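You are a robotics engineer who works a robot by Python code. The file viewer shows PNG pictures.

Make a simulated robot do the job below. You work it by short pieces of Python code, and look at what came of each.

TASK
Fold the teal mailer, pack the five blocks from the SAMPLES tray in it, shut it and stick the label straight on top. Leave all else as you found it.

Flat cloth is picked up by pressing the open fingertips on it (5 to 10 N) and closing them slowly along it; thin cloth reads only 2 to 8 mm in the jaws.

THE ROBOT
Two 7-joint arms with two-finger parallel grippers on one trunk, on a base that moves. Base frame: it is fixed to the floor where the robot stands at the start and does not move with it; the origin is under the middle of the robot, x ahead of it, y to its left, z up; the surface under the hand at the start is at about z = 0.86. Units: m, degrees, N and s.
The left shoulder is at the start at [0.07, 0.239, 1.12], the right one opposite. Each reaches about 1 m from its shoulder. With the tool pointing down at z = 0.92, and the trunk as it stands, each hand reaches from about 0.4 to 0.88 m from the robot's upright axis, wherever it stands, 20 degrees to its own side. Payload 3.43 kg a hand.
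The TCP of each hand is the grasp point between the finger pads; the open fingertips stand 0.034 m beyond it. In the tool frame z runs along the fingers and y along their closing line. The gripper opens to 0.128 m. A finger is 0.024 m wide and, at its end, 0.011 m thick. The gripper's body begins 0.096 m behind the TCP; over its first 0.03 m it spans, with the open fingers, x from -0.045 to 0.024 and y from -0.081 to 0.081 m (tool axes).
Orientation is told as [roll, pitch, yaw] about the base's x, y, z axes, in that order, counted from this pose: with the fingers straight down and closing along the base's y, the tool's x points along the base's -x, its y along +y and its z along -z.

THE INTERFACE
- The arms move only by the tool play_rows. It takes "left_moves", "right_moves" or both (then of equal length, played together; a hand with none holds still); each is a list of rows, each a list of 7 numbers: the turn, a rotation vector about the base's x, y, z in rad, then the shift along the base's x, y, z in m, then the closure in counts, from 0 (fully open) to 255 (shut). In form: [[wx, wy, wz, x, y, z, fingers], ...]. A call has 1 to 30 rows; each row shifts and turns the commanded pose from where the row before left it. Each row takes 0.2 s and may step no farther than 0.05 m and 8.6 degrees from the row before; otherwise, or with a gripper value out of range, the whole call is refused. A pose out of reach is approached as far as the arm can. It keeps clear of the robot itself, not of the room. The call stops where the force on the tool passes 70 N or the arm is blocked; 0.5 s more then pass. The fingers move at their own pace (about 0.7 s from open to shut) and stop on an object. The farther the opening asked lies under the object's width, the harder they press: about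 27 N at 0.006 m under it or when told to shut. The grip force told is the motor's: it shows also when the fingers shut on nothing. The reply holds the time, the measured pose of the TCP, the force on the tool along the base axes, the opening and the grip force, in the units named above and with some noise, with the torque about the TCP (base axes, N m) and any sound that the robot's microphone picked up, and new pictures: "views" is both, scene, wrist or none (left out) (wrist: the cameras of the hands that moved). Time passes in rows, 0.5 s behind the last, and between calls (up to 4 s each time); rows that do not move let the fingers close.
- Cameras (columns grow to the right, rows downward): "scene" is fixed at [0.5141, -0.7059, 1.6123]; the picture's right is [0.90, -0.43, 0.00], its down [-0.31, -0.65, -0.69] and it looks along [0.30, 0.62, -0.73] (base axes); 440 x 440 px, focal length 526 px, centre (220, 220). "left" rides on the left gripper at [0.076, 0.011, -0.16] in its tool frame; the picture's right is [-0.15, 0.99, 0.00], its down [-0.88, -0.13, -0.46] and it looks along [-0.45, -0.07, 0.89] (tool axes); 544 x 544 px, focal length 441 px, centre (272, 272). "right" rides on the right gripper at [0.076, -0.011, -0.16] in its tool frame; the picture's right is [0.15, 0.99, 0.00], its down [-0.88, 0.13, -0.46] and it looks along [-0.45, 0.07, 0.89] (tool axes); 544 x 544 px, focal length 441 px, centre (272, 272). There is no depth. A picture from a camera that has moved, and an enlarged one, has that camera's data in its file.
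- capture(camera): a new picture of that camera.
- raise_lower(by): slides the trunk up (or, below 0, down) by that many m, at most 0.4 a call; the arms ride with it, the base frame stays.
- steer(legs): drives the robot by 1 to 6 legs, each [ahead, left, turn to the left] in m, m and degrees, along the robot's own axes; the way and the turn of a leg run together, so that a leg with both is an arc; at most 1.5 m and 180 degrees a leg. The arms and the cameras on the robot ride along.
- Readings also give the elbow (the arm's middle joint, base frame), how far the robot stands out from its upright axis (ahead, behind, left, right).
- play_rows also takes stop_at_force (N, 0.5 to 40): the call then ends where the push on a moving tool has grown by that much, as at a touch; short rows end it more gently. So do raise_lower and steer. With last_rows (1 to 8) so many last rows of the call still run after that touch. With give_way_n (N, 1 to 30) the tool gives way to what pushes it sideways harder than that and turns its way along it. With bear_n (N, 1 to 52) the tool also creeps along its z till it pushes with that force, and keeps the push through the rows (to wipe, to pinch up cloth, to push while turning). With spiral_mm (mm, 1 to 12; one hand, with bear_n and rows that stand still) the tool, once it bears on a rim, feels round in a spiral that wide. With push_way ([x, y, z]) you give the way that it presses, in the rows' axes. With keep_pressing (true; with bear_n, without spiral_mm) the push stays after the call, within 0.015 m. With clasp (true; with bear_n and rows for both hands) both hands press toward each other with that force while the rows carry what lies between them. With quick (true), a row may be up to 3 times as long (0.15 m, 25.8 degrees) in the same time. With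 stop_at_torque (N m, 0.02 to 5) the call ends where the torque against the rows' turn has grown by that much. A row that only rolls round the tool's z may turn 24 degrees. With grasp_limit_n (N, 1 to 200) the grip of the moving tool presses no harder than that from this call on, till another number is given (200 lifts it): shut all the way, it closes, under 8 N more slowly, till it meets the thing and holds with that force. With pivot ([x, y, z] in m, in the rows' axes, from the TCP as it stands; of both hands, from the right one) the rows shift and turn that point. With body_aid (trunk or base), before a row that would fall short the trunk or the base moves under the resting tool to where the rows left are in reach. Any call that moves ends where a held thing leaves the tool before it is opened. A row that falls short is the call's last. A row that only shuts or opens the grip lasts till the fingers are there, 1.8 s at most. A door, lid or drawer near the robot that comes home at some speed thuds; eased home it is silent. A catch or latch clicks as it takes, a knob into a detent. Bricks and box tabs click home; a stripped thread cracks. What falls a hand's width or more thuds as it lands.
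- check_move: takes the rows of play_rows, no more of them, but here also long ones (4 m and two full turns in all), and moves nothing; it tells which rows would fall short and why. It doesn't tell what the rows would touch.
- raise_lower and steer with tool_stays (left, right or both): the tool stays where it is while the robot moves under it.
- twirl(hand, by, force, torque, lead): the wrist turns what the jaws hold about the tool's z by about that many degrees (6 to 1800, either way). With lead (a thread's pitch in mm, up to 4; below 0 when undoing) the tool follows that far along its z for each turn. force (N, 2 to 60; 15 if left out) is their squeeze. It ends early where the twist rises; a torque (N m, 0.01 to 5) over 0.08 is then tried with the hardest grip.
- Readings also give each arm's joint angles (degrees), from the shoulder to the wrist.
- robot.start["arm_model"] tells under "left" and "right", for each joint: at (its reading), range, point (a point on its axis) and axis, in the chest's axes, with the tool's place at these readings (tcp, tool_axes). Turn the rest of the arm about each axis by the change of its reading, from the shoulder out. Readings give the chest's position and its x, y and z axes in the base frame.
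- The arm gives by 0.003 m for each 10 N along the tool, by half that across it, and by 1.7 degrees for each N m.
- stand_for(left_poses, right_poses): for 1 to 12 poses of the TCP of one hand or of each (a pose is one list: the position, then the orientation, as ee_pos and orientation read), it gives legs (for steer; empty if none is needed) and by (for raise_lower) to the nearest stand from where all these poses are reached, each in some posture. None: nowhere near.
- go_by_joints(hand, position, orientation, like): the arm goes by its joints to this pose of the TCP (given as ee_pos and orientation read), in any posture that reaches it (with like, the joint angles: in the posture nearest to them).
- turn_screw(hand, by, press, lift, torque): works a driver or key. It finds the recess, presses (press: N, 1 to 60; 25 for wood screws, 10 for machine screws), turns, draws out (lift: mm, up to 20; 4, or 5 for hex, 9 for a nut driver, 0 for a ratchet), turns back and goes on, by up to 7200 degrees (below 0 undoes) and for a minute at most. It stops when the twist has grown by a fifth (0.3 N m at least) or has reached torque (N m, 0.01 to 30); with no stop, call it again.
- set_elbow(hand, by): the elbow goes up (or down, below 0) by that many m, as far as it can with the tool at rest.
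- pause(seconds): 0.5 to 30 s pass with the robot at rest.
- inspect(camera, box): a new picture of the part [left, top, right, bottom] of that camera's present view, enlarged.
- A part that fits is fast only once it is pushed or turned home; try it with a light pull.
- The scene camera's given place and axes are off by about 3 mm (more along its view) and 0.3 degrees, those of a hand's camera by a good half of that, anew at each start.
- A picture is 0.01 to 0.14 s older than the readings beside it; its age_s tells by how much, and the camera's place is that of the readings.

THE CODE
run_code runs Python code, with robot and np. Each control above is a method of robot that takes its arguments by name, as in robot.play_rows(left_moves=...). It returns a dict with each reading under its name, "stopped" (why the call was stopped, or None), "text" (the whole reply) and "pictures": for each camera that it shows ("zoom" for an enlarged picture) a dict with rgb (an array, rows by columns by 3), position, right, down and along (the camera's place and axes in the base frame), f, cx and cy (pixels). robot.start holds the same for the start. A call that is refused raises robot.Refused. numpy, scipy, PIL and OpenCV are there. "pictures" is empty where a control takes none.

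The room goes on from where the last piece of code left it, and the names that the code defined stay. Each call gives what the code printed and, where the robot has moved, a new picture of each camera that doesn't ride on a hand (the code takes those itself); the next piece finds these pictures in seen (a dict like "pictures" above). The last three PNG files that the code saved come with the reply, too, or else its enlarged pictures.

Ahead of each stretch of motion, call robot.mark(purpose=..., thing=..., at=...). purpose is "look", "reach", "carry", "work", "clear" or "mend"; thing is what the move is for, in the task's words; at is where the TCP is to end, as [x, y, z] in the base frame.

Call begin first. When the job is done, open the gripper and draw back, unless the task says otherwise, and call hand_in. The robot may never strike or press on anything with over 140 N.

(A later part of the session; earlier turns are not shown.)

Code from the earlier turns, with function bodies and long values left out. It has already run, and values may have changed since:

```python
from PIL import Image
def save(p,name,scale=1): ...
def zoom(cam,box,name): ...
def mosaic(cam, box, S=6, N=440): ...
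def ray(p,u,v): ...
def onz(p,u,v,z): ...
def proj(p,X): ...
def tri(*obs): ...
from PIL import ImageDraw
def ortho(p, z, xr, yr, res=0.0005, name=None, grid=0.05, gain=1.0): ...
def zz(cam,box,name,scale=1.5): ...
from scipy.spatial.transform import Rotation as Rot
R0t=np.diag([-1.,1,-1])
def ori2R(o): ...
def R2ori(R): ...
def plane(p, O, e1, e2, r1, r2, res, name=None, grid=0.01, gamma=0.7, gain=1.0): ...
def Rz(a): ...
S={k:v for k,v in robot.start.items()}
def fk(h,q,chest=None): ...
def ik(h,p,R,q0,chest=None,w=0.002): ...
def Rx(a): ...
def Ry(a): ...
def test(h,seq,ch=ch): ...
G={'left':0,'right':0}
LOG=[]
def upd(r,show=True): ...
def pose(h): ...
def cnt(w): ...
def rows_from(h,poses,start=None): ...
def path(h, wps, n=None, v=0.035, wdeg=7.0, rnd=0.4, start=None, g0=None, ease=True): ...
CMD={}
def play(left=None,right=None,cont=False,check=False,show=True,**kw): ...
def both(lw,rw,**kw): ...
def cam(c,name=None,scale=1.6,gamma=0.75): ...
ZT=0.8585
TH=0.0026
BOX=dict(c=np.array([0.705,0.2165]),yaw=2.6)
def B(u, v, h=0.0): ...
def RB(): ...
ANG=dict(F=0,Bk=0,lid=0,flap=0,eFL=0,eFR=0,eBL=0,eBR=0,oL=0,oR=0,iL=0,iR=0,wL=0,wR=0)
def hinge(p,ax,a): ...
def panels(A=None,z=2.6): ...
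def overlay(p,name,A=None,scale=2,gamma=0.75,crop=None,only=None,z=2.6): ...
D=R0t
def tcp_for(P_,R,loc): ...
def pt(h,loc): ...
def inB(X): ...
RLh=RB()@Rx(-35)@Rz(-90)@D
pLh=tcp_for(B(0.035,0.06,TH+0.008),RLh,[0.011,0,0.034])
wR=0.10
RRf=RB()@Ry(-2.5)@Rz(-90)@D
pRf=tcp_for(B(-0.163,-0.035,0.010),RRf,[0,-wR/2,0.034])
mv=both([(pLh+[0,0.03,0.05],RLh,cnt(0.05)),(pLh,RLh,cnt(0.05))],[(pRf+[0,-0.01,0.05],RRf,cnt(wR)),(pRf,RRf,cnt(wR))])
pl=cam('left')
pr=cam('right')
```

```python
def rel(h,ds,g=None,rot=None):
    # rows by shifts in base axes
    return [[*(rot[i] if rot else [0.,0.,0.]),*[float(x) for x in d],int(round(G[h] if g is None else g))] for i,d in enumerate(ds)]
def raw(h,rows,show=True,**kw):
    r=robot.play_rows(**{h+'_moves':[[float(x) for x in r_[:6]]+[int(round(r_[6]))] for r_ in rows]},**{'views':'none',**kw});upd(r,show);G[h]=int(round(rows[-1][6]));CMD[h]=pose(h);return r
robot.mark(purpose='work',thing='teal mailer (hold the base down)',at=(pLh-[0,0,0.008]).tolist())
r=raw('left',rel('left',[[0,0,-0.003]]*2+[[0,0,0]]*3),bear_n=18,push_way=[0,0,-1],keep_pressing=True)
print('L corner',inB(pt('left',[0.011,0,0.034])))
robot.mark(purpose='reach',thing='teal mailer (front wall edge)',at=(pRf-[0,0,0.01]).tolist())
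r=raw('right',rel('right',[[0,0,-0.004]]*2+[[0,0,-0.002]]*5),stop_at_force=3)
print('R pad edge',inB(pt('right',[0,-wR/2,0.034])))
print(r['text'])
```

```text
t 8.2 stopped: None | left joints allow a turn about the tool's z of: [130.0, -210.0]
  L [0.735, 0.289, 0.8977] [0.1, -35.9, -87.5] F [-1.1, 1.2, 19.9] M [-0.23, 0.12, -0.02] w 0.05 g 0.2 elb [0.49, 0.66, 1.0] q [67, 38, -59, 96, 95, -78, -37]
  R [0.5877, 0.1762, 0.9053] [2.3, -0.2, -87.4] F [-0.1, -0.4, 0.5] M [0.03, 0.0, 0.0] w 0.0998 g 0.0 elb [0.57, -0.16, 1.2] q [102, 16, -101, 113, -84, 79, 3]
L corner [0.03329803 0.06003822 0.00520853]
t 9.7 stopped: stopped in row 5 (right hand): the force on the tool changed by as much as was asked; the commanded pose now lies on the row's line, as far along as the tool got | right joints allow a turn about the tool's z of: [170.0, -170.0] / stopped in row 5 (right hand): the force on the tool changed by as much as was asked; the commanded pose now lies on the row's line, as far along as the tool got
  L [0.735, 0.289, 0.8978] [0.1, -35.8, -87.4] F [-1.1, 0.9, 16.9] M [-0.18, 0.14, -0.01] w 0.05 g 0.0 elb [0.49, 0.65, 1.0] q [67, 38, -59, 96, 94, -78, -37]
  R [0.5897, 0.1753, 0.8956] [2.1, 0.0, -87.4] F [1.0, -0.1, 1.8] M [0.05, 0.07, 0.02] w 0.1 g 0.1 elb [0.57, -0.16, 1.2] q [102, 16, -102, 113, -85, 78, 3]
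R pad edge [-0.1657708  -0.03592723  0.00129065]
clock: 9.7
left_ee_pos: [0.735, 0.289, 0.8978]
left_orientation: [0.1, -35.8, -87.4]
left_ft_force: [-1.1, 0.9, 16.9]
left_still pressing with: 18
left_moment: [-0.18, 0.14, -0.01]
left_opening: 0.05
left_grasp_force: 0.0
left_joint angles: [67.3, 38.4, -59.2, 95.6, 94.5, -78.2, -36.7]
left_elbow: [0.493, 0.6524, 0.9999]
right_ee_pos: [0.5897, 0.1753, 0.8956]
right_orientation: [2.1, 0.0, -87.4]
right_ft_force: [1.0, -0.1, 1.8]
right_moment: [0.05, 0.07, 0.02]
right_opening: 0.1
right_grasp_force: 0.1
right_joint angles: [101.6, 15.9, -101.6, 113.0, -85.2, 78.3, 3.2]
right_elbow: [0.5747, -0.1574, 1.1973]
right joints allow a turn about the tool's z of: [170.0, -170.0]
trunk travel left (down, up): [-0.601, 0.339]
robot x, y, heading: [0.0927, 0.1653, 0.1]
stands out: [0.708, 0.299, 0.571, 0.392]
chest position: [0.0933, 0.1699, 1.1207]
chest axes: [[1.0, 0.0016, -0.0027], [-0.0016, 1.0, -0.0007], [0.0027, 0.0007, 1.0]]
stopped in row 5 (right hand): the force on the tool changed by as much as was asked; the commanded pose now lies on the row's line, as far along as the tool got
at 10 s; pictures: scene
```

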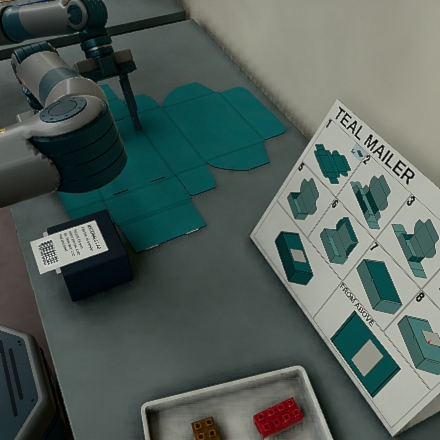

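```python
U=RB()[:,0];V=RB()[:,1]
r=raw('right',rel('right',[U*0.003]*2+[U*0.0015]*5),stop_at_force=5)
print('R pad edge',inB(pt('right',[0,-wR/2,0.034])))
z=zz('right',[110,150,230,270],'z1.png')
```

```text
t 11.4 stopped: stopped in row 6 (right hand): the force on the tool changed by as much as was asked; the commanded pose now lies on the row's line, as far along as the tool got | right joints allow a turn about the tool's z of: [170.0, -170.0] / stopped in row 6 (right hand): the force on the tool changed by as much as was asked; the commanded pose now lies on the row's line, as far along as the tool got
  L [0.7351, 0.289, 0.8978] [0.1, -35.8, -87.4] F [-0.5, 0.8, 16.7] M [-0.16, 0.13, 0.06] w 0.05 g 0.0 elb [0.49, 0.65, 1.0] q [67, 38, -59, 96, 94, -78, -37]
  R [0.5975, 0.1752, 0.897] [2.2, -0.3, -87.3] F [-1.7, -0.7, 0.1] M [-0.02, 0.06, -0.03] w 0.1001 g 0.8 elb [0.58, -0.16, 1.2] q [101, 16, -102, 112, -85, 78, 2]
R pad edge [-0.15792039 -0.03665383  0.00260616]
at 11 s; pictures: scene, z1.png
```

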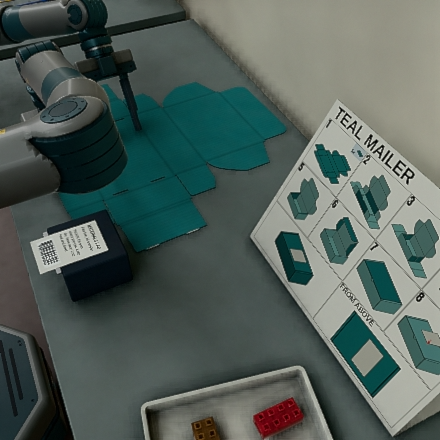

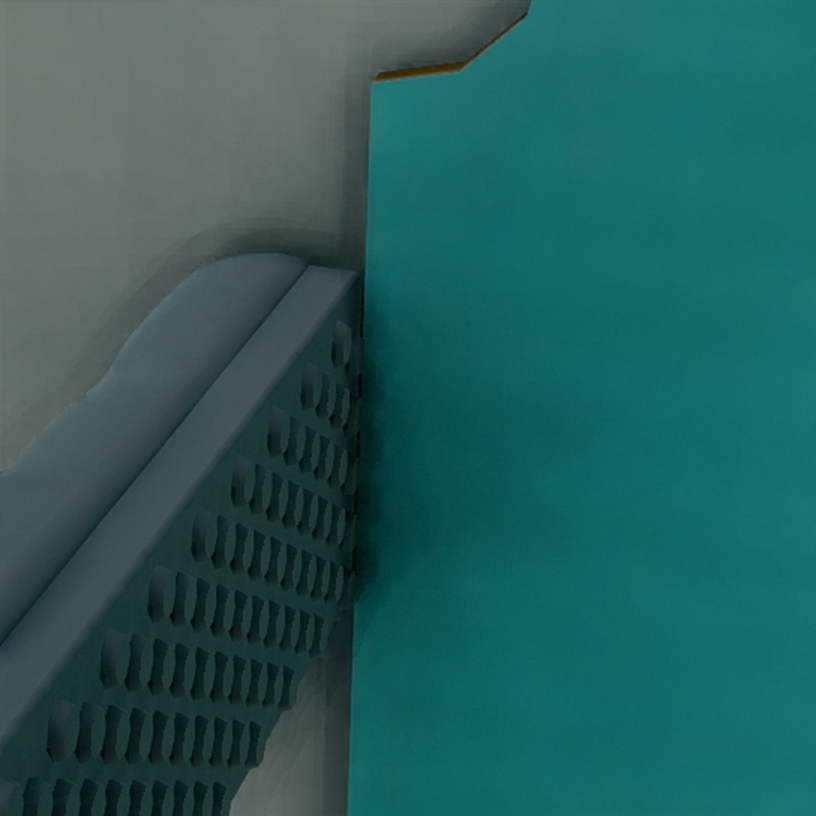

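```python
robot.mark(purpose='work',thing='teal mailer (fold the front wall up)',at=(pose('right')[0]+U*0.03+[0,0,0.06]).tolist())
Z=np.array([0,0,1.])
def arc(Rr,ths,inw): 
    P_=[inw*Rr*(1-np.cos(np.radians(t)))+Z*Rr*np.sin(np.radians(t)) for t in ths]
    return [b-a for a,b in zip(P_,P_[1:])]
ds=[-Z*0.0014,U*0.001,U*0.0003,U*0]+arc(0.0765,[0,2,5,9,13,18,23,28,33,38,43,47,50],U)
r=raw('right',rel('right',ds),bear_n=6,push_way=U.tolist())
print('R pad edge',inB(pt('right',[0,-wR/2,0.034])))
pl=cam('left','l.png');pr=cam('right','r.png')
```

```text
t 15.2 stopped: None | right joints allow a turn about the tool's z of: [210.0, -160.0]
  L [0.7352, 0.289, 0.8978] [0.2, -35.7, -87.3] F [0.2, 2.4, 18.8] M [-0.12, 0.13, 0.06] w 0.05 g 0.1 elb [0.49, 0.65, 1.0] q [67, 38, -59, 96, 94, -78, -37]
  R [0.6388, 0.1773, 0.9546] [2.3, -0.3, -87.3] F [0.0, -0.1, 0.5] M [0.02, -0.03, 0.0] w 0.0999 g 0.0 elb [0.57, -0.15, 1.23] q [105, 16, -98, 103, -79, 83, -6]
R pad edge [-0.11650492 -0.03642982  0.06012129]
at 15 s; pictures: scene, l.png, r.png
```

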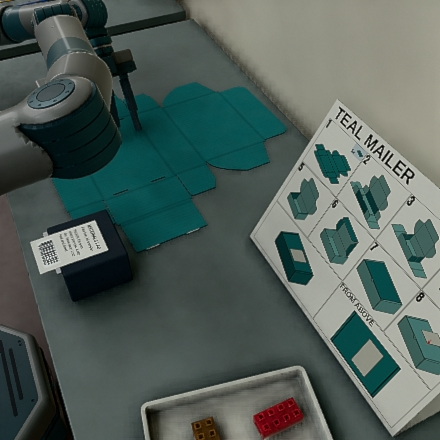

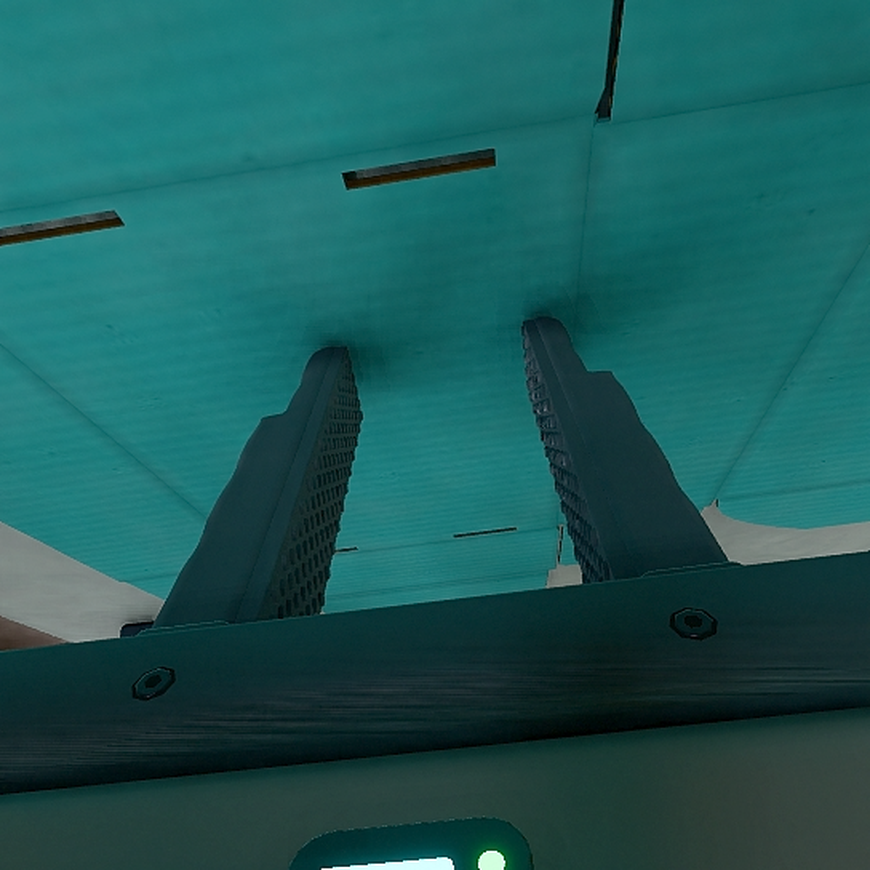

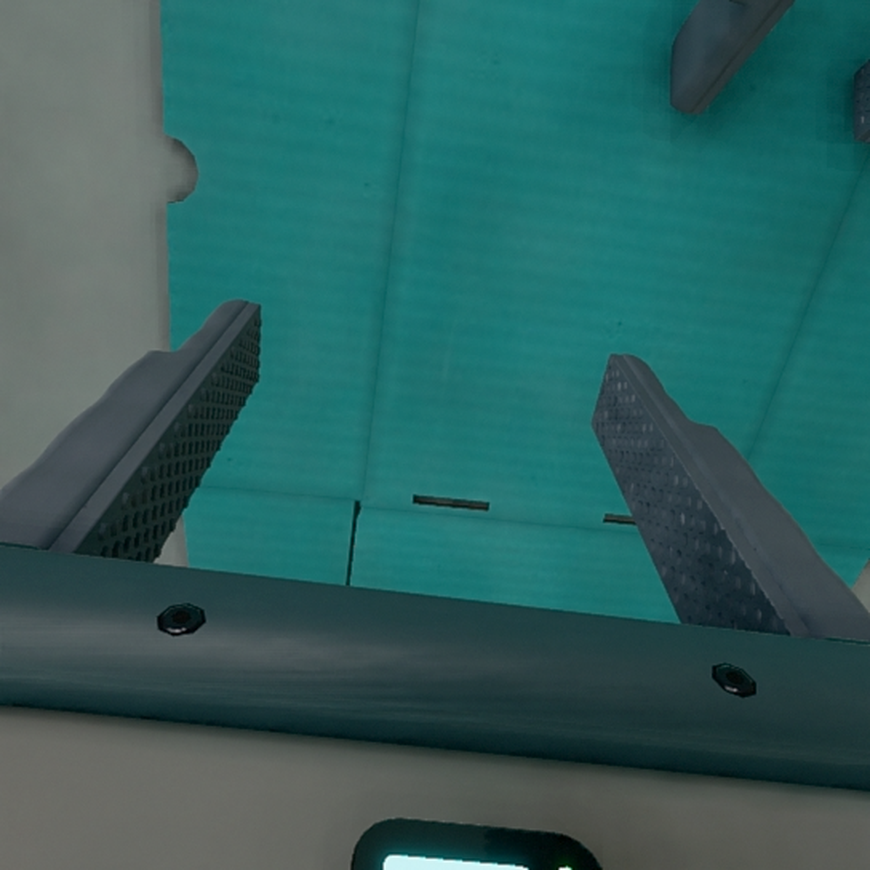

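```python
ZT=0.8595
overlay(pr,'r.png',scale=2)
sc=mosaic('scene',[50,130,190,270],S=6)
overlay(sc,'s.png',scale=1.2)
print(LOG[-1]['text'])
```

```text
clock: 15.2
left_ee_pos: [0.7352, 0.289, 0.8978]
left_orientation: [0.2, -35.7, -87.3]
left_ft_force: [0.2, 2.4, 18.8]
left_still pressing with: 18
left_moment: [-0.12, 0.13, 0.06]
left_opening: 0.05
left_grasp_force: 0.1
left_joint angles: [67.3, 38.4, -59.2, 95.6, 94.4, -78.2, -36.6]
left_elbow: [0.493, 0.6524, 0.9999]
right_ee_pos: [0.6388, 0.1773, 0.9546]
right_orientation: [2.3, -0.3, -87.3]
right_ft_force: [0.0, -0.1, 0.5]
right_moment: [0.02, -0.03, 0.0]
right_opening: 0.0999
right_grasp_force: 0.0
right_joint angles: [104.8, 15.8, -97.8, 103.3, -79.4, 83.1, -6.5]
right_elbow: [0.5687, -0.1541, 1.2263]
right joints allow a turn about the tool's z of: [210.0, -160.0]
trunk travel left (down, up): [-0.601, 0.339]
robot x, y, heading: [0.0927, 0.1653, 0.1]
stands out: [0.708, 0.299, 0.571, 0.386]
chest position: [0.0933, 0.17, 1.1208]
chest axes: [[1.0, 0.0015, -0.0028], [-0.0015, 1.0, -0.0008], [0.0028, 0.0008, 1.0]]
at 15 s; pictures: r.png, s.png
```

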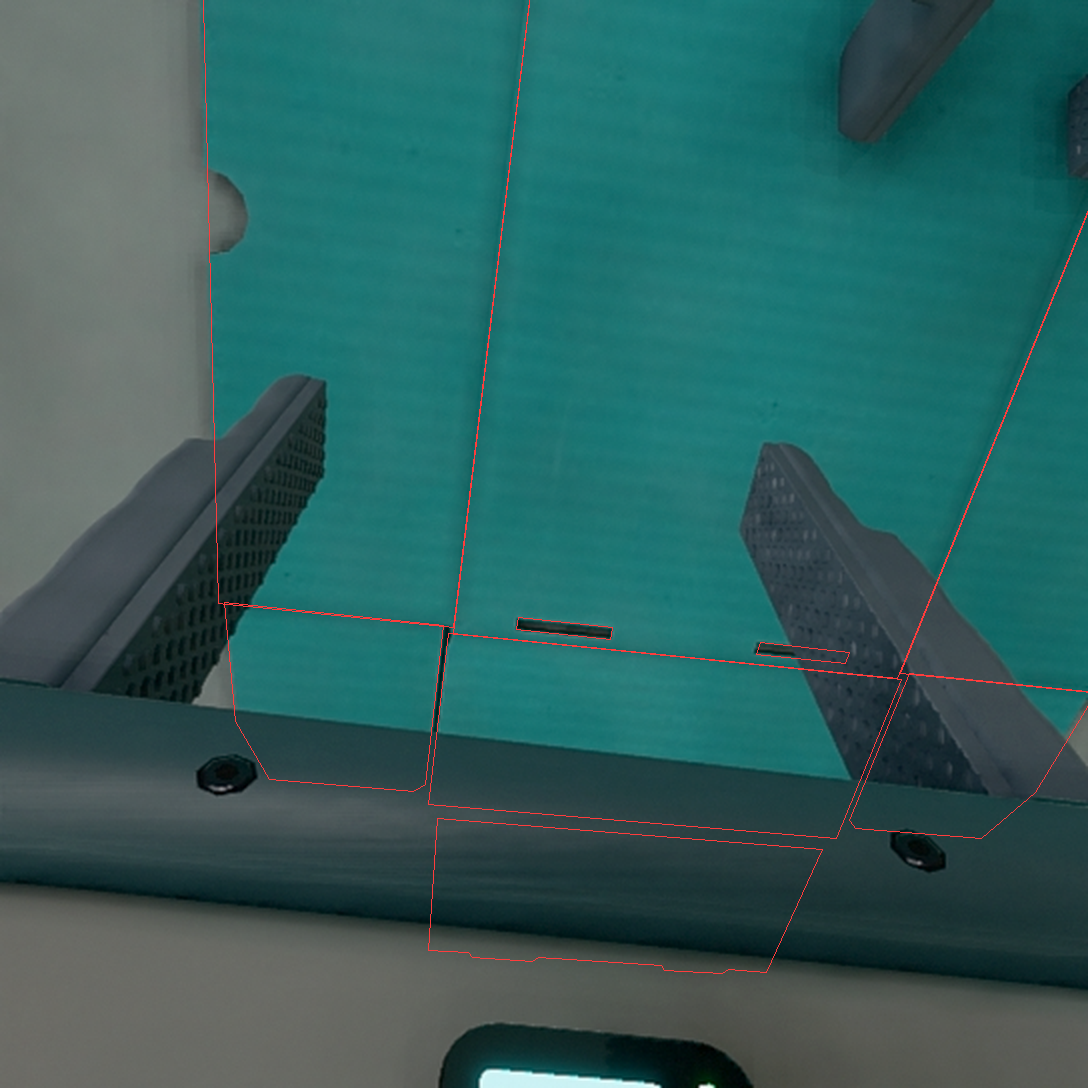

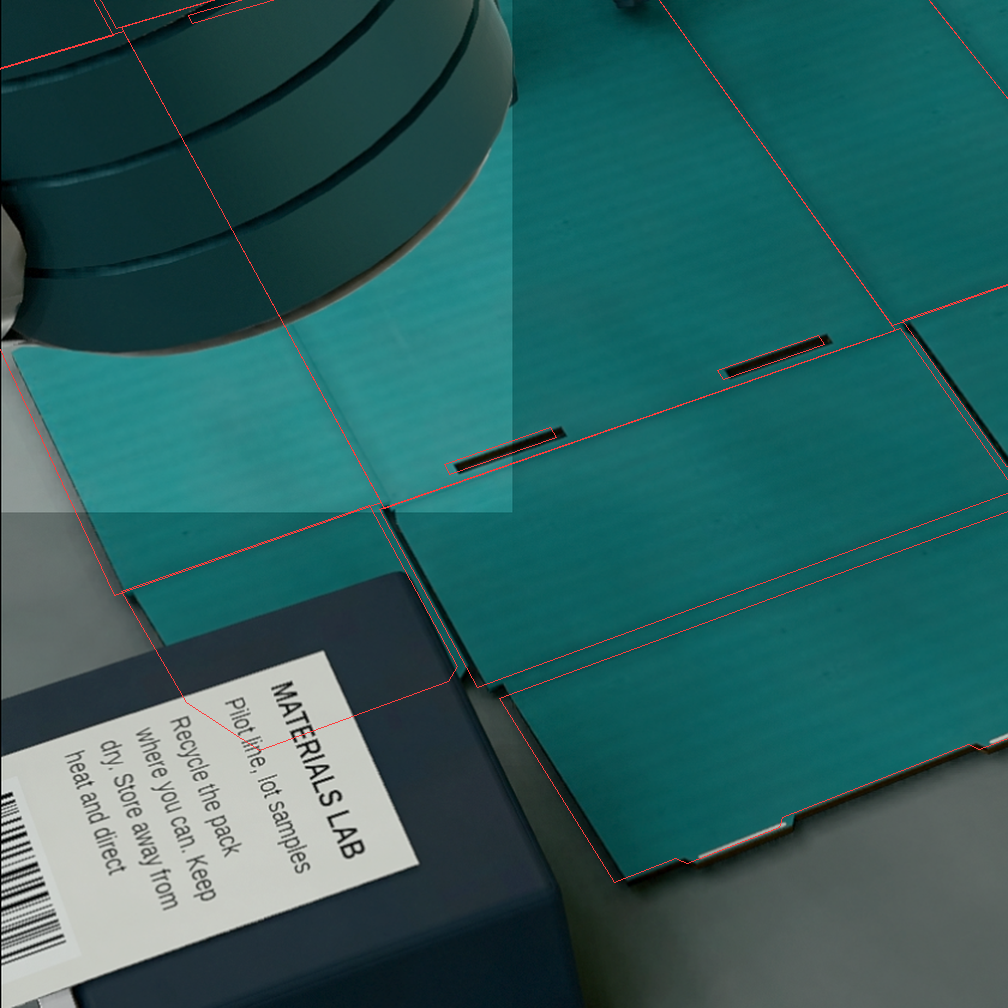

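```python
pRf=tcp_for(B(-0.1605,-0.035,0.004),RRf,[0,-wR/2,0.034])
robot.mark(purpose='mend',thing='teal mailer (front wall edge)',at=pRf.tolist())
r=play(right=path('right',[(pRf+[-0.002,0,0.015],RRf,None),(pRf,RRf,None)],v=0.025),show=False)
print('R pad edge',inB(pt('right',[0,-wR/2,0.034])))
r=raw('right',rel('right',[-Z*0.002,-Z*0.002,Z*0,Z*0,U*0.0015,U*0.0015,U*0.001,U*0.0005,U*0,U*0,U*0]),bear_n=3,push_way=[0,0,-1])
print('R pad edge',inB(pt('right',[0,-wR/2,0.034])))
print(r['text'])
z=zz('right',[110,150,230,270],'z1.png')
```

```text
R pad edge [-0.16155983 -0.03449481  0.00245161]
t 19.3 stopped: None | right joints allow a turn about the tool's z of: [170.0, -170.0]
  L [0.7352, 0.289, 0.8978] [0.2, -35.7, -87.4] F [0.3, 1.8, 18.2] M [-0.11, 0.15, 0.05] w 0.05 g 0.1 elb [0.49, 0.65, 1.0] q [67, 38, -59, 96, 94, -78, -37]
  R [0.5976, 0.1765, 0.8965] [2.1, 0.2, -87.4] F [-2.9, -0.3, 2.1] M [-0.05, 0.32, 0.01] w 0.1007 g 1.4 elb [0.57, -0.16, 1.19] q [100, 16, -101, 112, -86, 79, 2]
R pad edge [-0.15782449 -0.03496184  0.00119087]
clock: 19.3
left_ee_pos: [0.7352, 0.289, 0.8978]
left_orientation: [0.2, -35.7, -87.4]
left_ft_force: [0.3, 1.8, 18.2]
left_mean force: [0.54, 1.83, 18.32]
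left_still pressing with: 18
left_moment: [-0.11, 0.15, 0.05]
left_opening: 0.05
left_grasp_force: 0.1
left_joint angles: [67.3, 38.3, -59.2, 95.5, 94.4, -78.2, -36.6]
left_elbow: [0.493, 0.6524, 0.9999]
right_ee_pos: [0.5976, 0.1765, 0.8965]
right_orientation: [2.1, 0.2, -87.4]
right_ft_force: [-2.9, -0.3, 2.1]
right_mean force: [-3.56, -0.32, 2.83]
right_moment: [-0.05, 0.32, 0.01]
right_opening: 0.1007
right_grasp_force: 1.4
right_joint angles: [100.5, 16.2, -100.6, 111.5, -85.5, 79.1, 1.7]
right_elbow: [0.575, -0.159, 1.1899]
right joints allow a turn about the tool's z of: [170.0, -170.0]
trunk travel left (down, up): [-0.602, 0.338]
robot x, y, heading: [0.0927, 0.1653, 0.1]
stands out: [0.708, 0.299, 0.571, 0.392]
chest position: [0.0928, 0.17, 1.1208]
chest axes: [[1.0, 0.0016, -0.0023], [-0.0016, 1.0, -0.0008], [0.0023, 0.0008, 1.0]]
at 19 s; pictures: scene, z1.png
```

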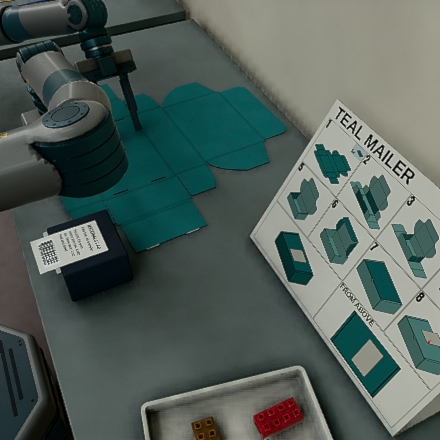

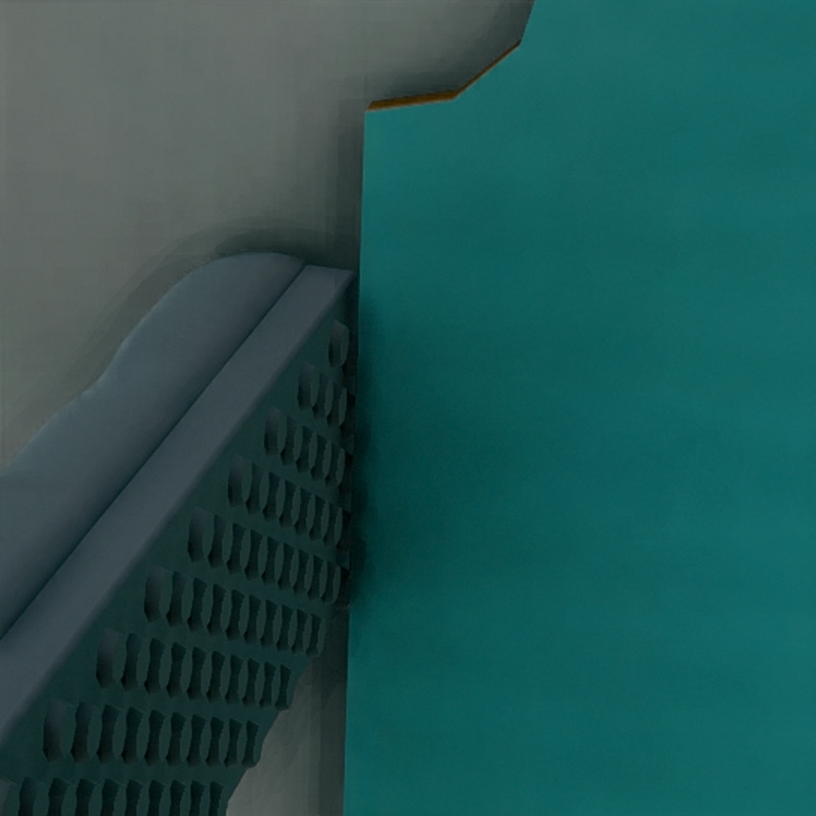

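```python
robot.mark(purpose='work',thing='teal mailer (fold the front wall up)',at=(pose('right')[0]+U*0.03+[0,0,0.06]).tolist())
def mf(h): return S.get(h+'_mean force')
r=raw('right',rel('right',[U*0.001,U*0.0005,U*0,U*0,U*0]))
print('R pad edge',inB(pt('right',[0,-wR/2,0.034])),mf('right'))
r=raw('right',rel('right',[Z*0.002,Z*0.0025+U*0.0002,Z*0.0025+U*0.0003,U*0,U*0,U*0]))
print('R pad edge',inB(pt('right',[0,-wR/2,0.034])),mf('right'))
z=zz('right',[110,150,230,270],'z1.png')
```

```text
t 20.4 stopped: None | right joints allow a turn about the tool's z of: [170.0, -170.0]
  L [0.7352, 0.2889, 0.8978] [0.2, -35.7, -87.4] F [1.9, 2.5, 17.6] M [-0.14, 0.12, 0.0] w 0.05 g 0.1 elb [0.49, 0.65, 1.0] q [67, 38, -59, 96, 94, -78, -37]
  R [0.5967, 0.1763, 0.8956] [1.7, 0.2, -87.3] F [-5.8, -1.8, 4.2] M [-0.07, 0.45, -0.03] w 0.1013 g 3.0 elb [0.58, -0.16, 1.19] q [100, 16, -100, 111, -85, 79, 1]
R pad edge [-0.15898159 -0.03520747  0.00063187] [-6.17, -0.62, 4.04]
t 21.7 stopped: None | right joints allow a turn about the tool's z of: [170.0, -170.0]
  L [0.7355, 0.2888, 0.8978] [0.3, -35.7, -87.4] F [1.0, 0.6, 18.1] M [-0.15, 0.13, 0.13] w 0.05 g 0.1 elb [0.49, 0.65, 1.0] q [67, 38, -59, 96, 94, -78, -36]
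  R [0.5979, 0.1766, 0.901] [2.2, 0.4, -87.3] F [-5.7, 0.3, -0.9] M [-0.01, 0.12, -0.01] w 0.1009 g 1.8 elb [0.58, -0.16, 1.2] q [101, 16, -100, 112, -85, 80, 2]
R pad edge [-0.15745805 -0.03483489  0.00560655] [-5.01, 0.58, -1.34]
at 22 s; pictures: scene, z1.png
```

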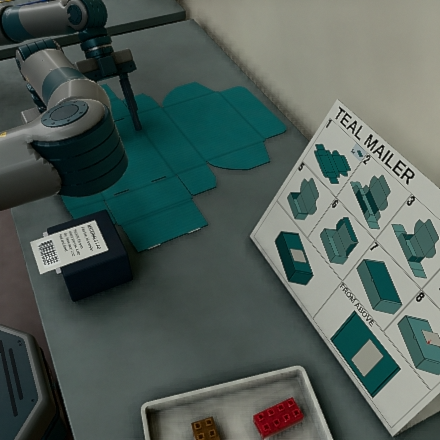

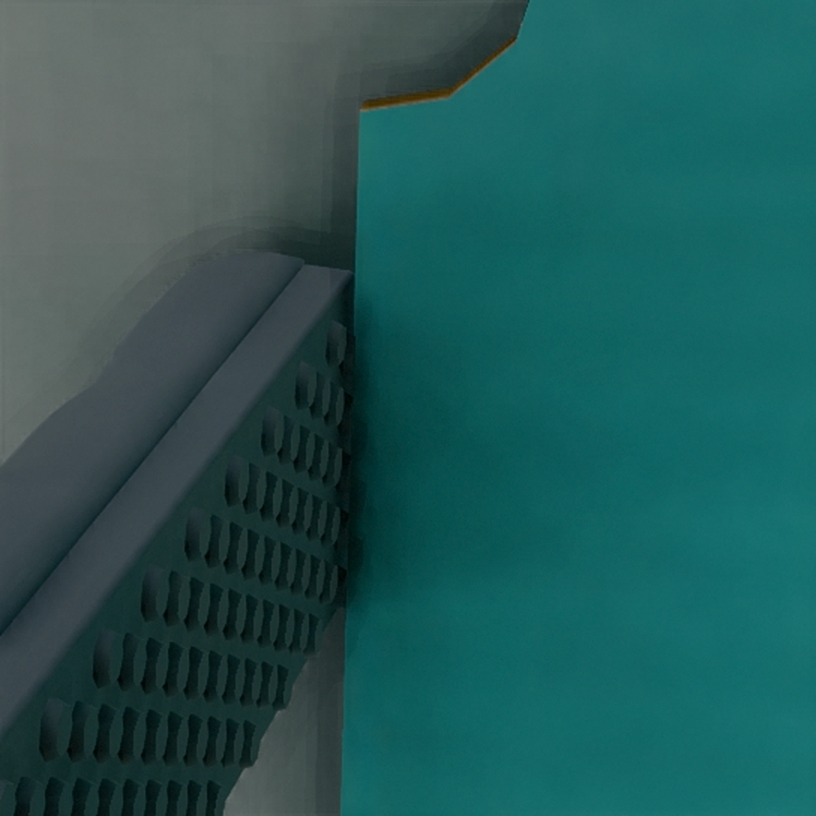

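```python
r=raw('left',rel('left',[Z*0]*4),bear_n=32,push_way=[0,0,-1],keep_pressing=True)
print(mf('right'))
ds=[U*0.0012]+arc(0.0775,[3.5,6,9,12],U)+[U*0]*3
r=raw('right',rel('right',ds))
print('R pad edge',inB(pt('right',[0,-wR/2,0.034])),mf('right'))
z=zz('right',[110,150,230,270],'z1.png')
```

```text
t 22.7 stopped: None | left joints allow a turn about the tool's z of: [130.0, -210.0]
  L [0.7355, 0.2891, 0.8976] [0.2, -36.2, -87.3] F [1.5, 1.9, 30.9] M [-0.29, 0.23, 0.14] w 0.05 g 0.1 elb [0.49, 0.65, 1.0] q [67, 38, -59, 95, 94, -78, -37]
  R [0.5977, 0.1766, 0.9015] [2.3, 0.4, -87.3] F [-3.5, -0.3, 0.0] M [0.03, 0.11, 0.01] w 0.1004 g 2.1 elb [0.58, -0.16, 1.2] q [101, 16, -100, 112, -85, 79, 1]
[-3.96, 0.62, -1.0]
t 24.2 stopped: None | right joints allow a turn about the tool's z of: [170.0, -170.0]
  L [0.7355, 0.2891, 0.8976] [0.2, -36.3, -87.3] F [1.3, 2.0, 31.7] M [-0.31, 0.26, 0.14] w 0.05 g 0.1 elb [0.49, 0.65, 1.0] q [67, 38, -59, 95, 94, -78, -37]
  R [0.5993, 0.1769, 0.9103] [2.3, 0.3, -87.3] F [-5.5, -1.3, -2.8] M [-0.04, 0.09, 0.04] w 0.1007 g 2.7 elb [0.58, -0.16, 1.2] q [102, 16, -100, 111, -84, 80, 1]
R pad edge [-0.15598306 -0.0346608   0.01482129] [-5.56, -0.16, -2.81]
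at 24 s; pictures: scene, z1.png
```

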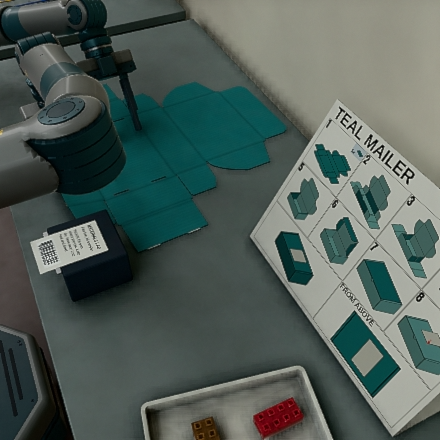

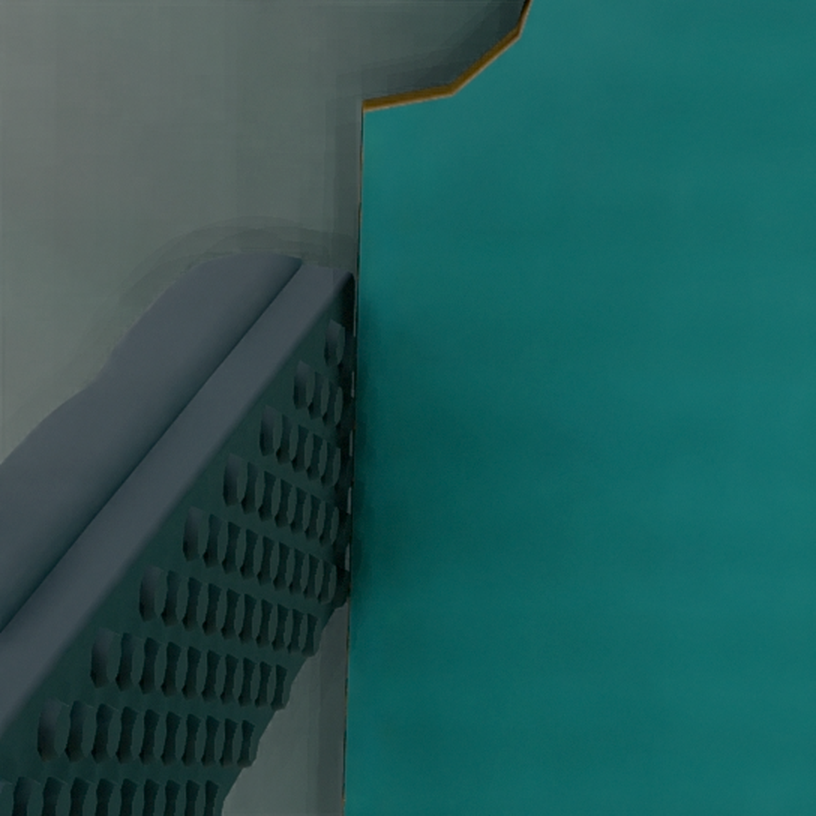

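```python
def along(th,inw): return inw*np.cos(np.radians(th))-Z*np.sin(np.radians(th))
def TN(h,th,inw):
    F=np.array(mf(h));a=along(th,inw);t=inw*np.sin(np.radians(th))+Z*np.cos(np.radians(th))
    return 'N %.1f T %.1f'%(-F@a,-F@t)
ds=[along(10,U)*0.0015,along(10,U)*0.001,U*0]+arc(0.0775,[10.5,13,16,19,22,25],U)+[U*0]*3
r=raw('right',rel('right',ds),bear_n=11,push_way=along(17,U).tolist())
e=inB(pt('right',[0,-wR/2,0.034]));th=np.degrees(np.arctan2(e[2]-0.001,-0.0795-e[0]))
print('R pad edge',e,th,mf('right'),TN('right',th,U))
z=zz('right',[110,150,230,270],'z1.png')
```

```text
t 26.6 stopped: None | right joints allow a turn about the tool's z of: [200.0, -170.0]
  L [0.7363, 0.2885, 0.8986] [0.2, -36.3, -87.2] F [3.5, 1.8, 31.7] M [-0.3, 0.27, 0.15] w 0.05 g 0.1 elb [0.49, 0.65, 1.0] q [67, 38, -59, 95, 94, -78, -37]
  R [0.6068, 0.1761, 0.9308] [1.7, 0.0, -87.2] F [-10.2, -1.9, -0.1] M [-0.06, 0.39, 0.08] w 0.1019 g 5.1 elb [0.57, -0.16, 1.21] q [103, 16, -98, 109, -82, 82, -2]
R pad edge [-0.14890062 -0.0360747   0.03583165] 26.651733521639354 [-10.14, -1.71, -0.08] N 9.1 T 4.7
at 27 s; pictures: scene, z1.png
```

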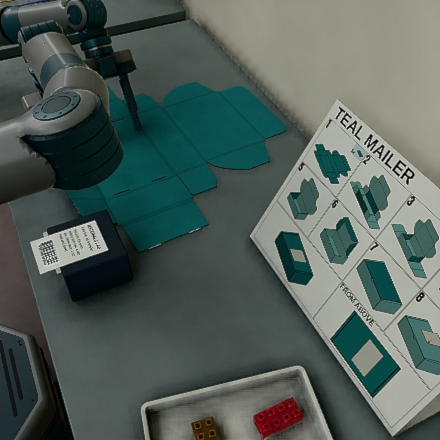

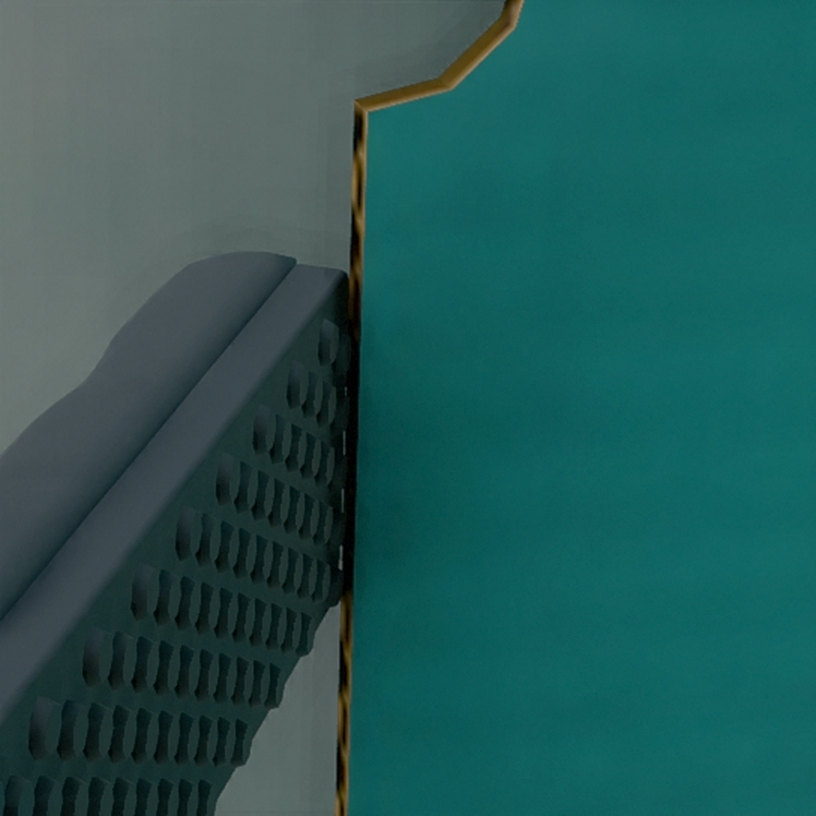

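```python
ds=arc(0.0775,[26.5,30,35,41,47,53,59,64,68,70],U)+[U*0]*3
r=raw('right',rel('right',ds),bear_n=7,push_way=along(45,U).tolist())
e=inB(pt('right',[0,-wR/2,0.034]));th=np.degrees(np.arctan2(e[2]-0.001,-0.0795-e[0]))
print('R pad edge',e,th,mf('right'),TN('right',th,U))
z=zz('right',[110,150,230,270],'z1.png')
pr=cam('right');overlay(pr,'r.png',dict(F=th))
```

```text
t 29.6 stopped: None | right joints allow a turn about the tool's z of: [210.0, -160.0]
  L [0.7363, 0.2885, 0.8985] [0.2, -36.3, -87.0] F [2.4, 1.8, 33.6] M [-0.34, 0.29, 0.2] w 0.05 g 0.1 elb [0.49, 0.65, 1.0] q [67, 38, -59, 96, 94, -78, -37]
  R [0.6547, 0.179, 0.9685] [2.6, 0.2, -87.4] F [0.2, 0.4, 0.2] M [0.0, -0.02, 0.01] w 0.0998 g 0.1 elb [0.57, -0.15, 1.22] q [104, 16, -96, 100, -79, 85, -9]
R pad edge [-0.10035552 -0.03505316  0.07276707] 73.79612995252303 [-0.23, 0.01, 0.15] N 0.2 T 0.2
at 30 s; pictures: scene, z1.png, r.png
```

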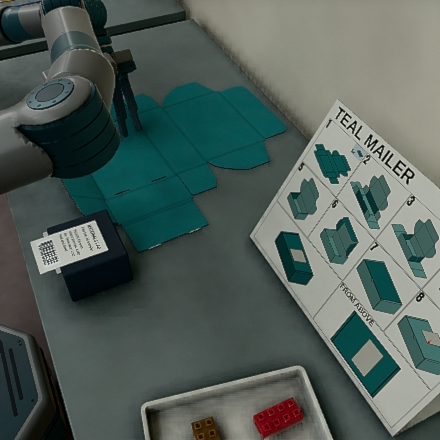

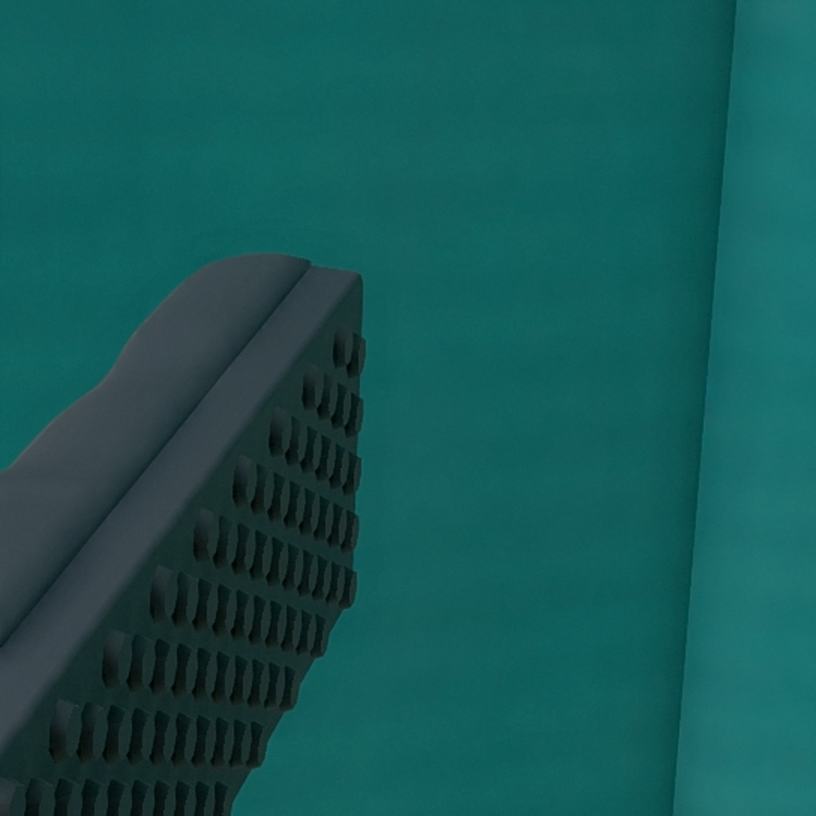

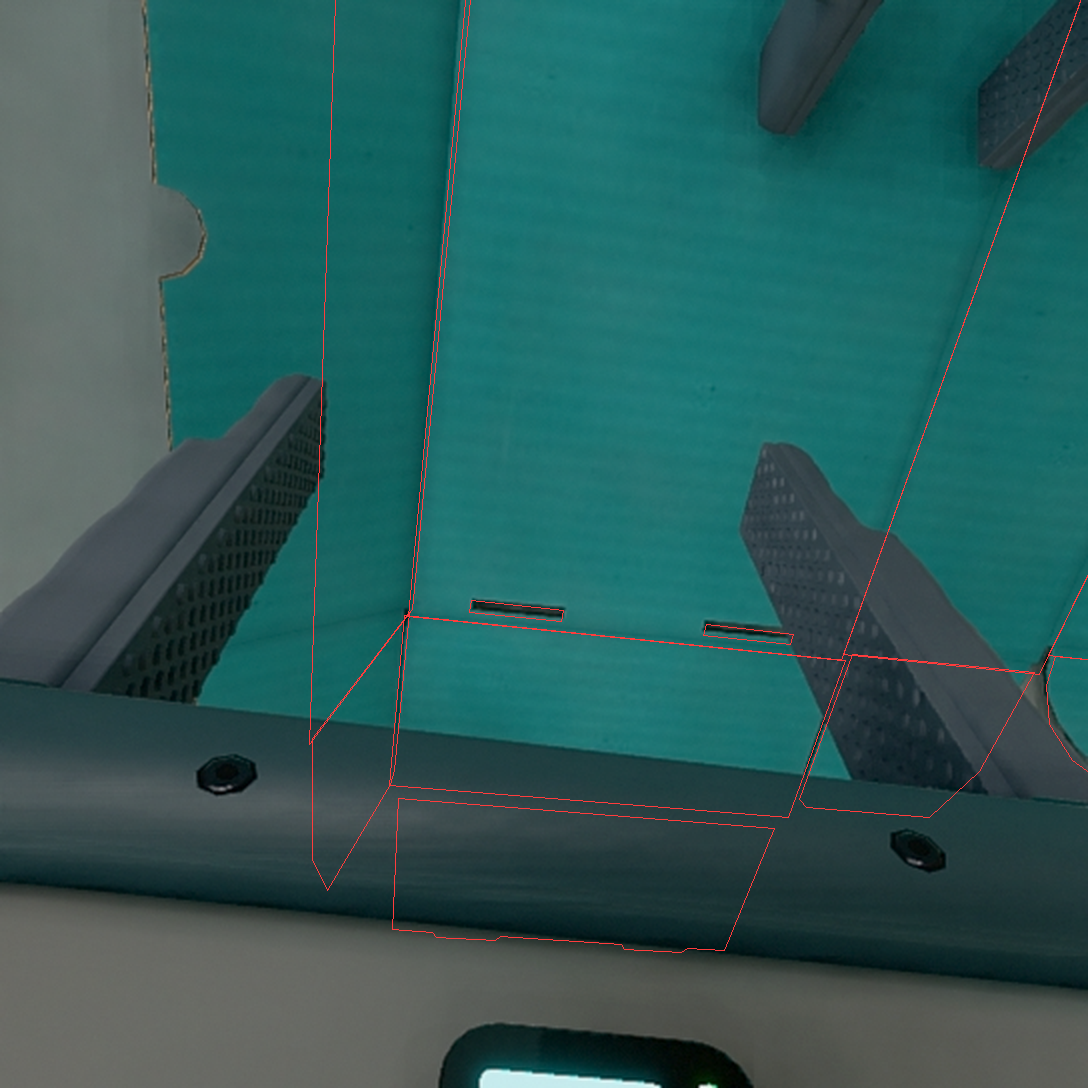

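```python
def fitang(p,key,panel,idx,uv,A=None,rng=(-10,200),z=2.6):
    # idx: (i,j) edge of the panel's outline; uv list of pixels on that edge
    best=[]
    for a in np.arange(rng[0],rng[1],0.5):
        Q=panels({**(A or {}),key:a},z)[panel];q=proj(p,Q[list(idx)])
        if len(idx)==1: e=np.linalg.norm(q[0]-np.array(uv[0]))
        else:
            d=q[1]-q[0];d/=np.linalg.norm(d);e=np.sqrt(np.mean([(d[0]*(w[1]-q[0][1])-d[1]*(w[0]-q[0][0]))**2 for w in uv]))
        best.append((round(e,2),a))
    return sorted(best)[:3]
print(fitang(pr,'F','F',(1,2),[(147/2,0),(173/2,450/2)],rng=(0,90)))
overlay(pr,'r.png',dict(F=30),scale=1.5)
```

```text
[(np.float64(1.22), np.float64(3.0)), (np.float64(1.22), np.float64(33.0)), (np.float64(1.23), np.float64(2.5))]
at 30 s; pictures: r.png
```

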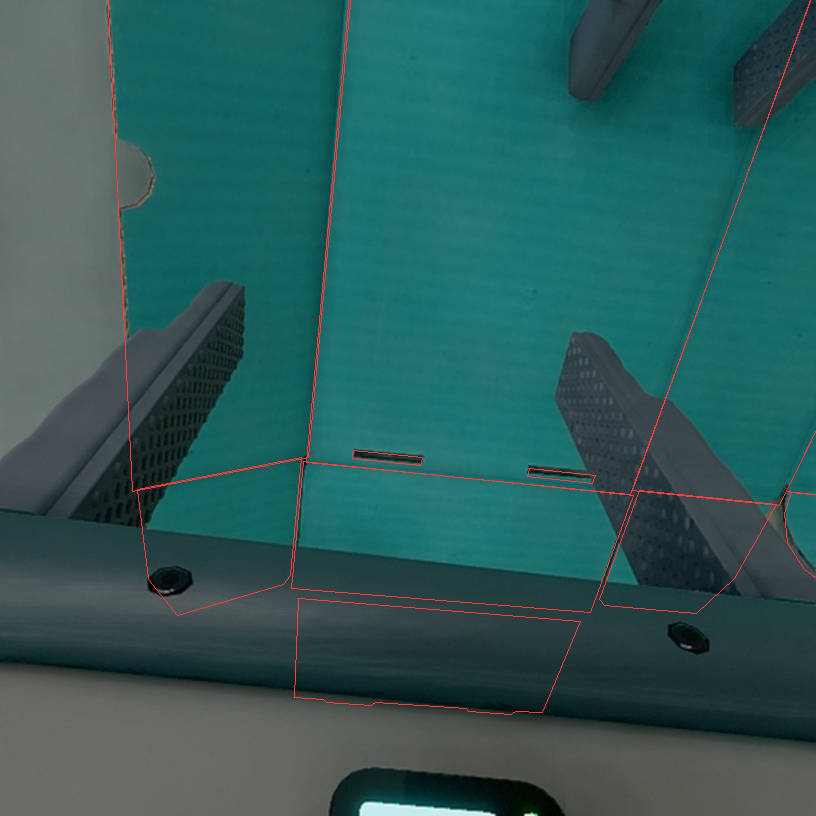

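```python
def Epose(u,h,v=-0.035,R=RRf,w=wR,g=None,sgn=-1): 
    return (tcp_for(B(u,v,h),R,[0,sgn*w/2,0.034]),R,cnt(w) if g is None else g)
hu,hh=-0.0795,0.0015
robot.mark(purpose='work',thing='teal mailer (fold the front wall up)',at=Epose(hu+0.016,0.055)[0].tolist())
pre=path('right',[Epose(hu-0.076,0.066),Epose(hu-0.074,0.020)],v=0.025)
sw=[]
for t,s_ in [(30,0.021),(34,0.024),(39,0.0235),(45,0.0225),(52,0.021),(60,0.020),(68,0.021),(76,0.022),(84,0.022),(91,0.021)]:
    a=np.radians(t);sw.append(Epose(hu-0.0775*np.cos(a)-0.0015*np.sin(a),hh+0.0775*np.sin(a)-s_))
for t in [98,104,108,109,109,109,109]:
    a=np.radians(t);sw.append(Epose(hu-0.057*np.cos(a)-0.0015*np.sin(a),hh+0.057*np.sin(a)))
print(len(pre),len(sw))
r=play(right=pre+sw)
e=inB(pt('right',[0,-wR/2,0.034]));print(e,mf('right'),TN('right',108,U))
pr1=cam('right');overlay(pr1,'r.png',dict(F=108),scale=1.5)
```

```text
6 17
t 34.2 stopped: None | right joints allow a turn about the tool's z of: [190.0, -150.0]
  L [0.7363, 0.2885, 0.8986] [0.3, -36.3, -87.2] F [1.8, 2.1, 32.6] M [-0.31, 0.31, 0.18] w 0.05 g 0.0 elb [0.49, 0.65, 1.0] q [67, 38, -59, 95, 94, -78, -37]
  R [0.6922, 0.1801, 0.9509] [2.3, 0.1, -87.2] F [-4.6, -0.4, 0.8] M [-0.03, 0.16, 0.09] w 0.1004 g 2.3 elb [0.58, -0.14, 1.21] q [102, 14, -97, 92, -81, 85, -15]
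[-0.0630332  -0.03588872  0.05542086] [-4.11, -1.09, 0.17] N -1.1 T 4.0
at 34 s; pictures: scene, r.png
```

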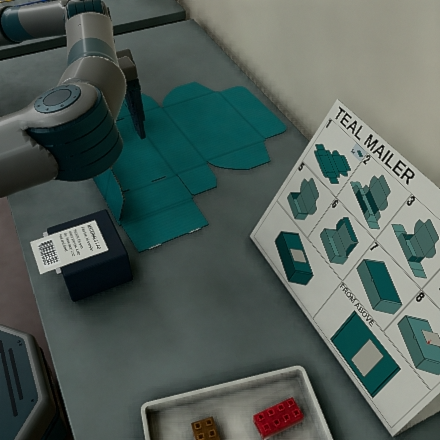

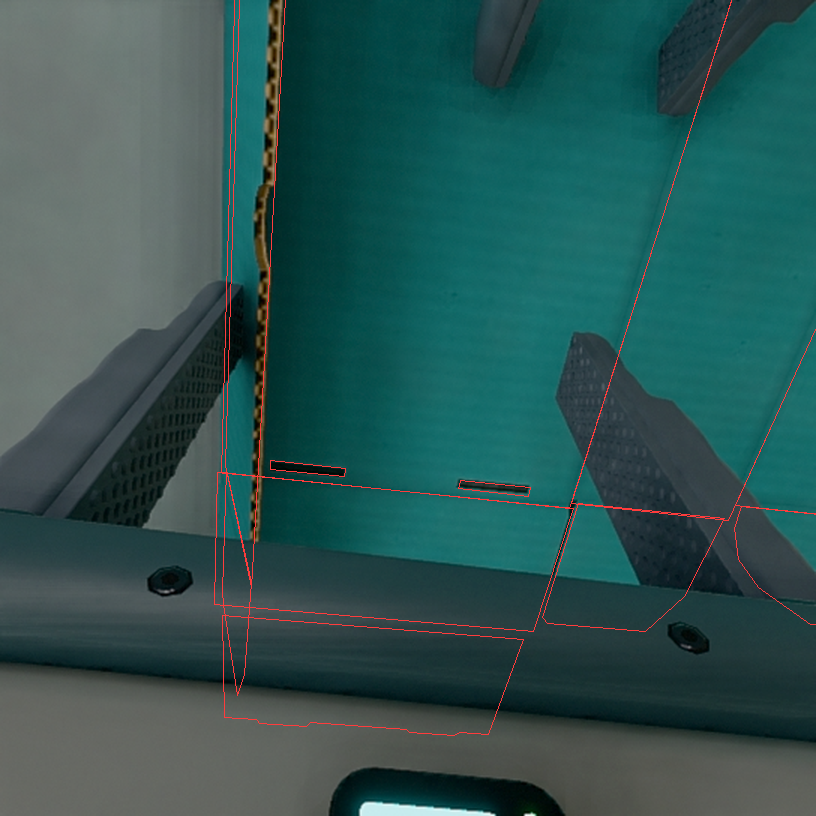

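```python
bk=path('right',[Epose(hu-0.035,0.050)],v=0.012)
r=play(right=bk)
pr=cam('right');overlay(pr,'r.png',dict(F=90),scale=2)
```

```text
t 36.5 stopped: None | right joints allow a turn about the tool's z of: [180.0, -160.0]
  L [0.7363, 0.2885, 0.8986] [0.2, -36.3, -87.2] F [1.6, 0.5, 33.8] M [-0.32, 0.27, 0.22] w 0.05 g 0.1 elb [0.49, 0.65, 1.0] q [67, 38, -59, 95, 94, -78, -37]
  R [0.6423, 0.1798, 0.9452] [2.7, -0.1, -87.7] F [-1.1, -0.3, 0.9] M [0.01, 0.04, 0.06] w 0.1003 g 0.9 elb [0.57, -0.15, 1.21] q [103, 16, -97, 103, -82, 84, -6]
at 36 s; pictures: scene, r.png
```

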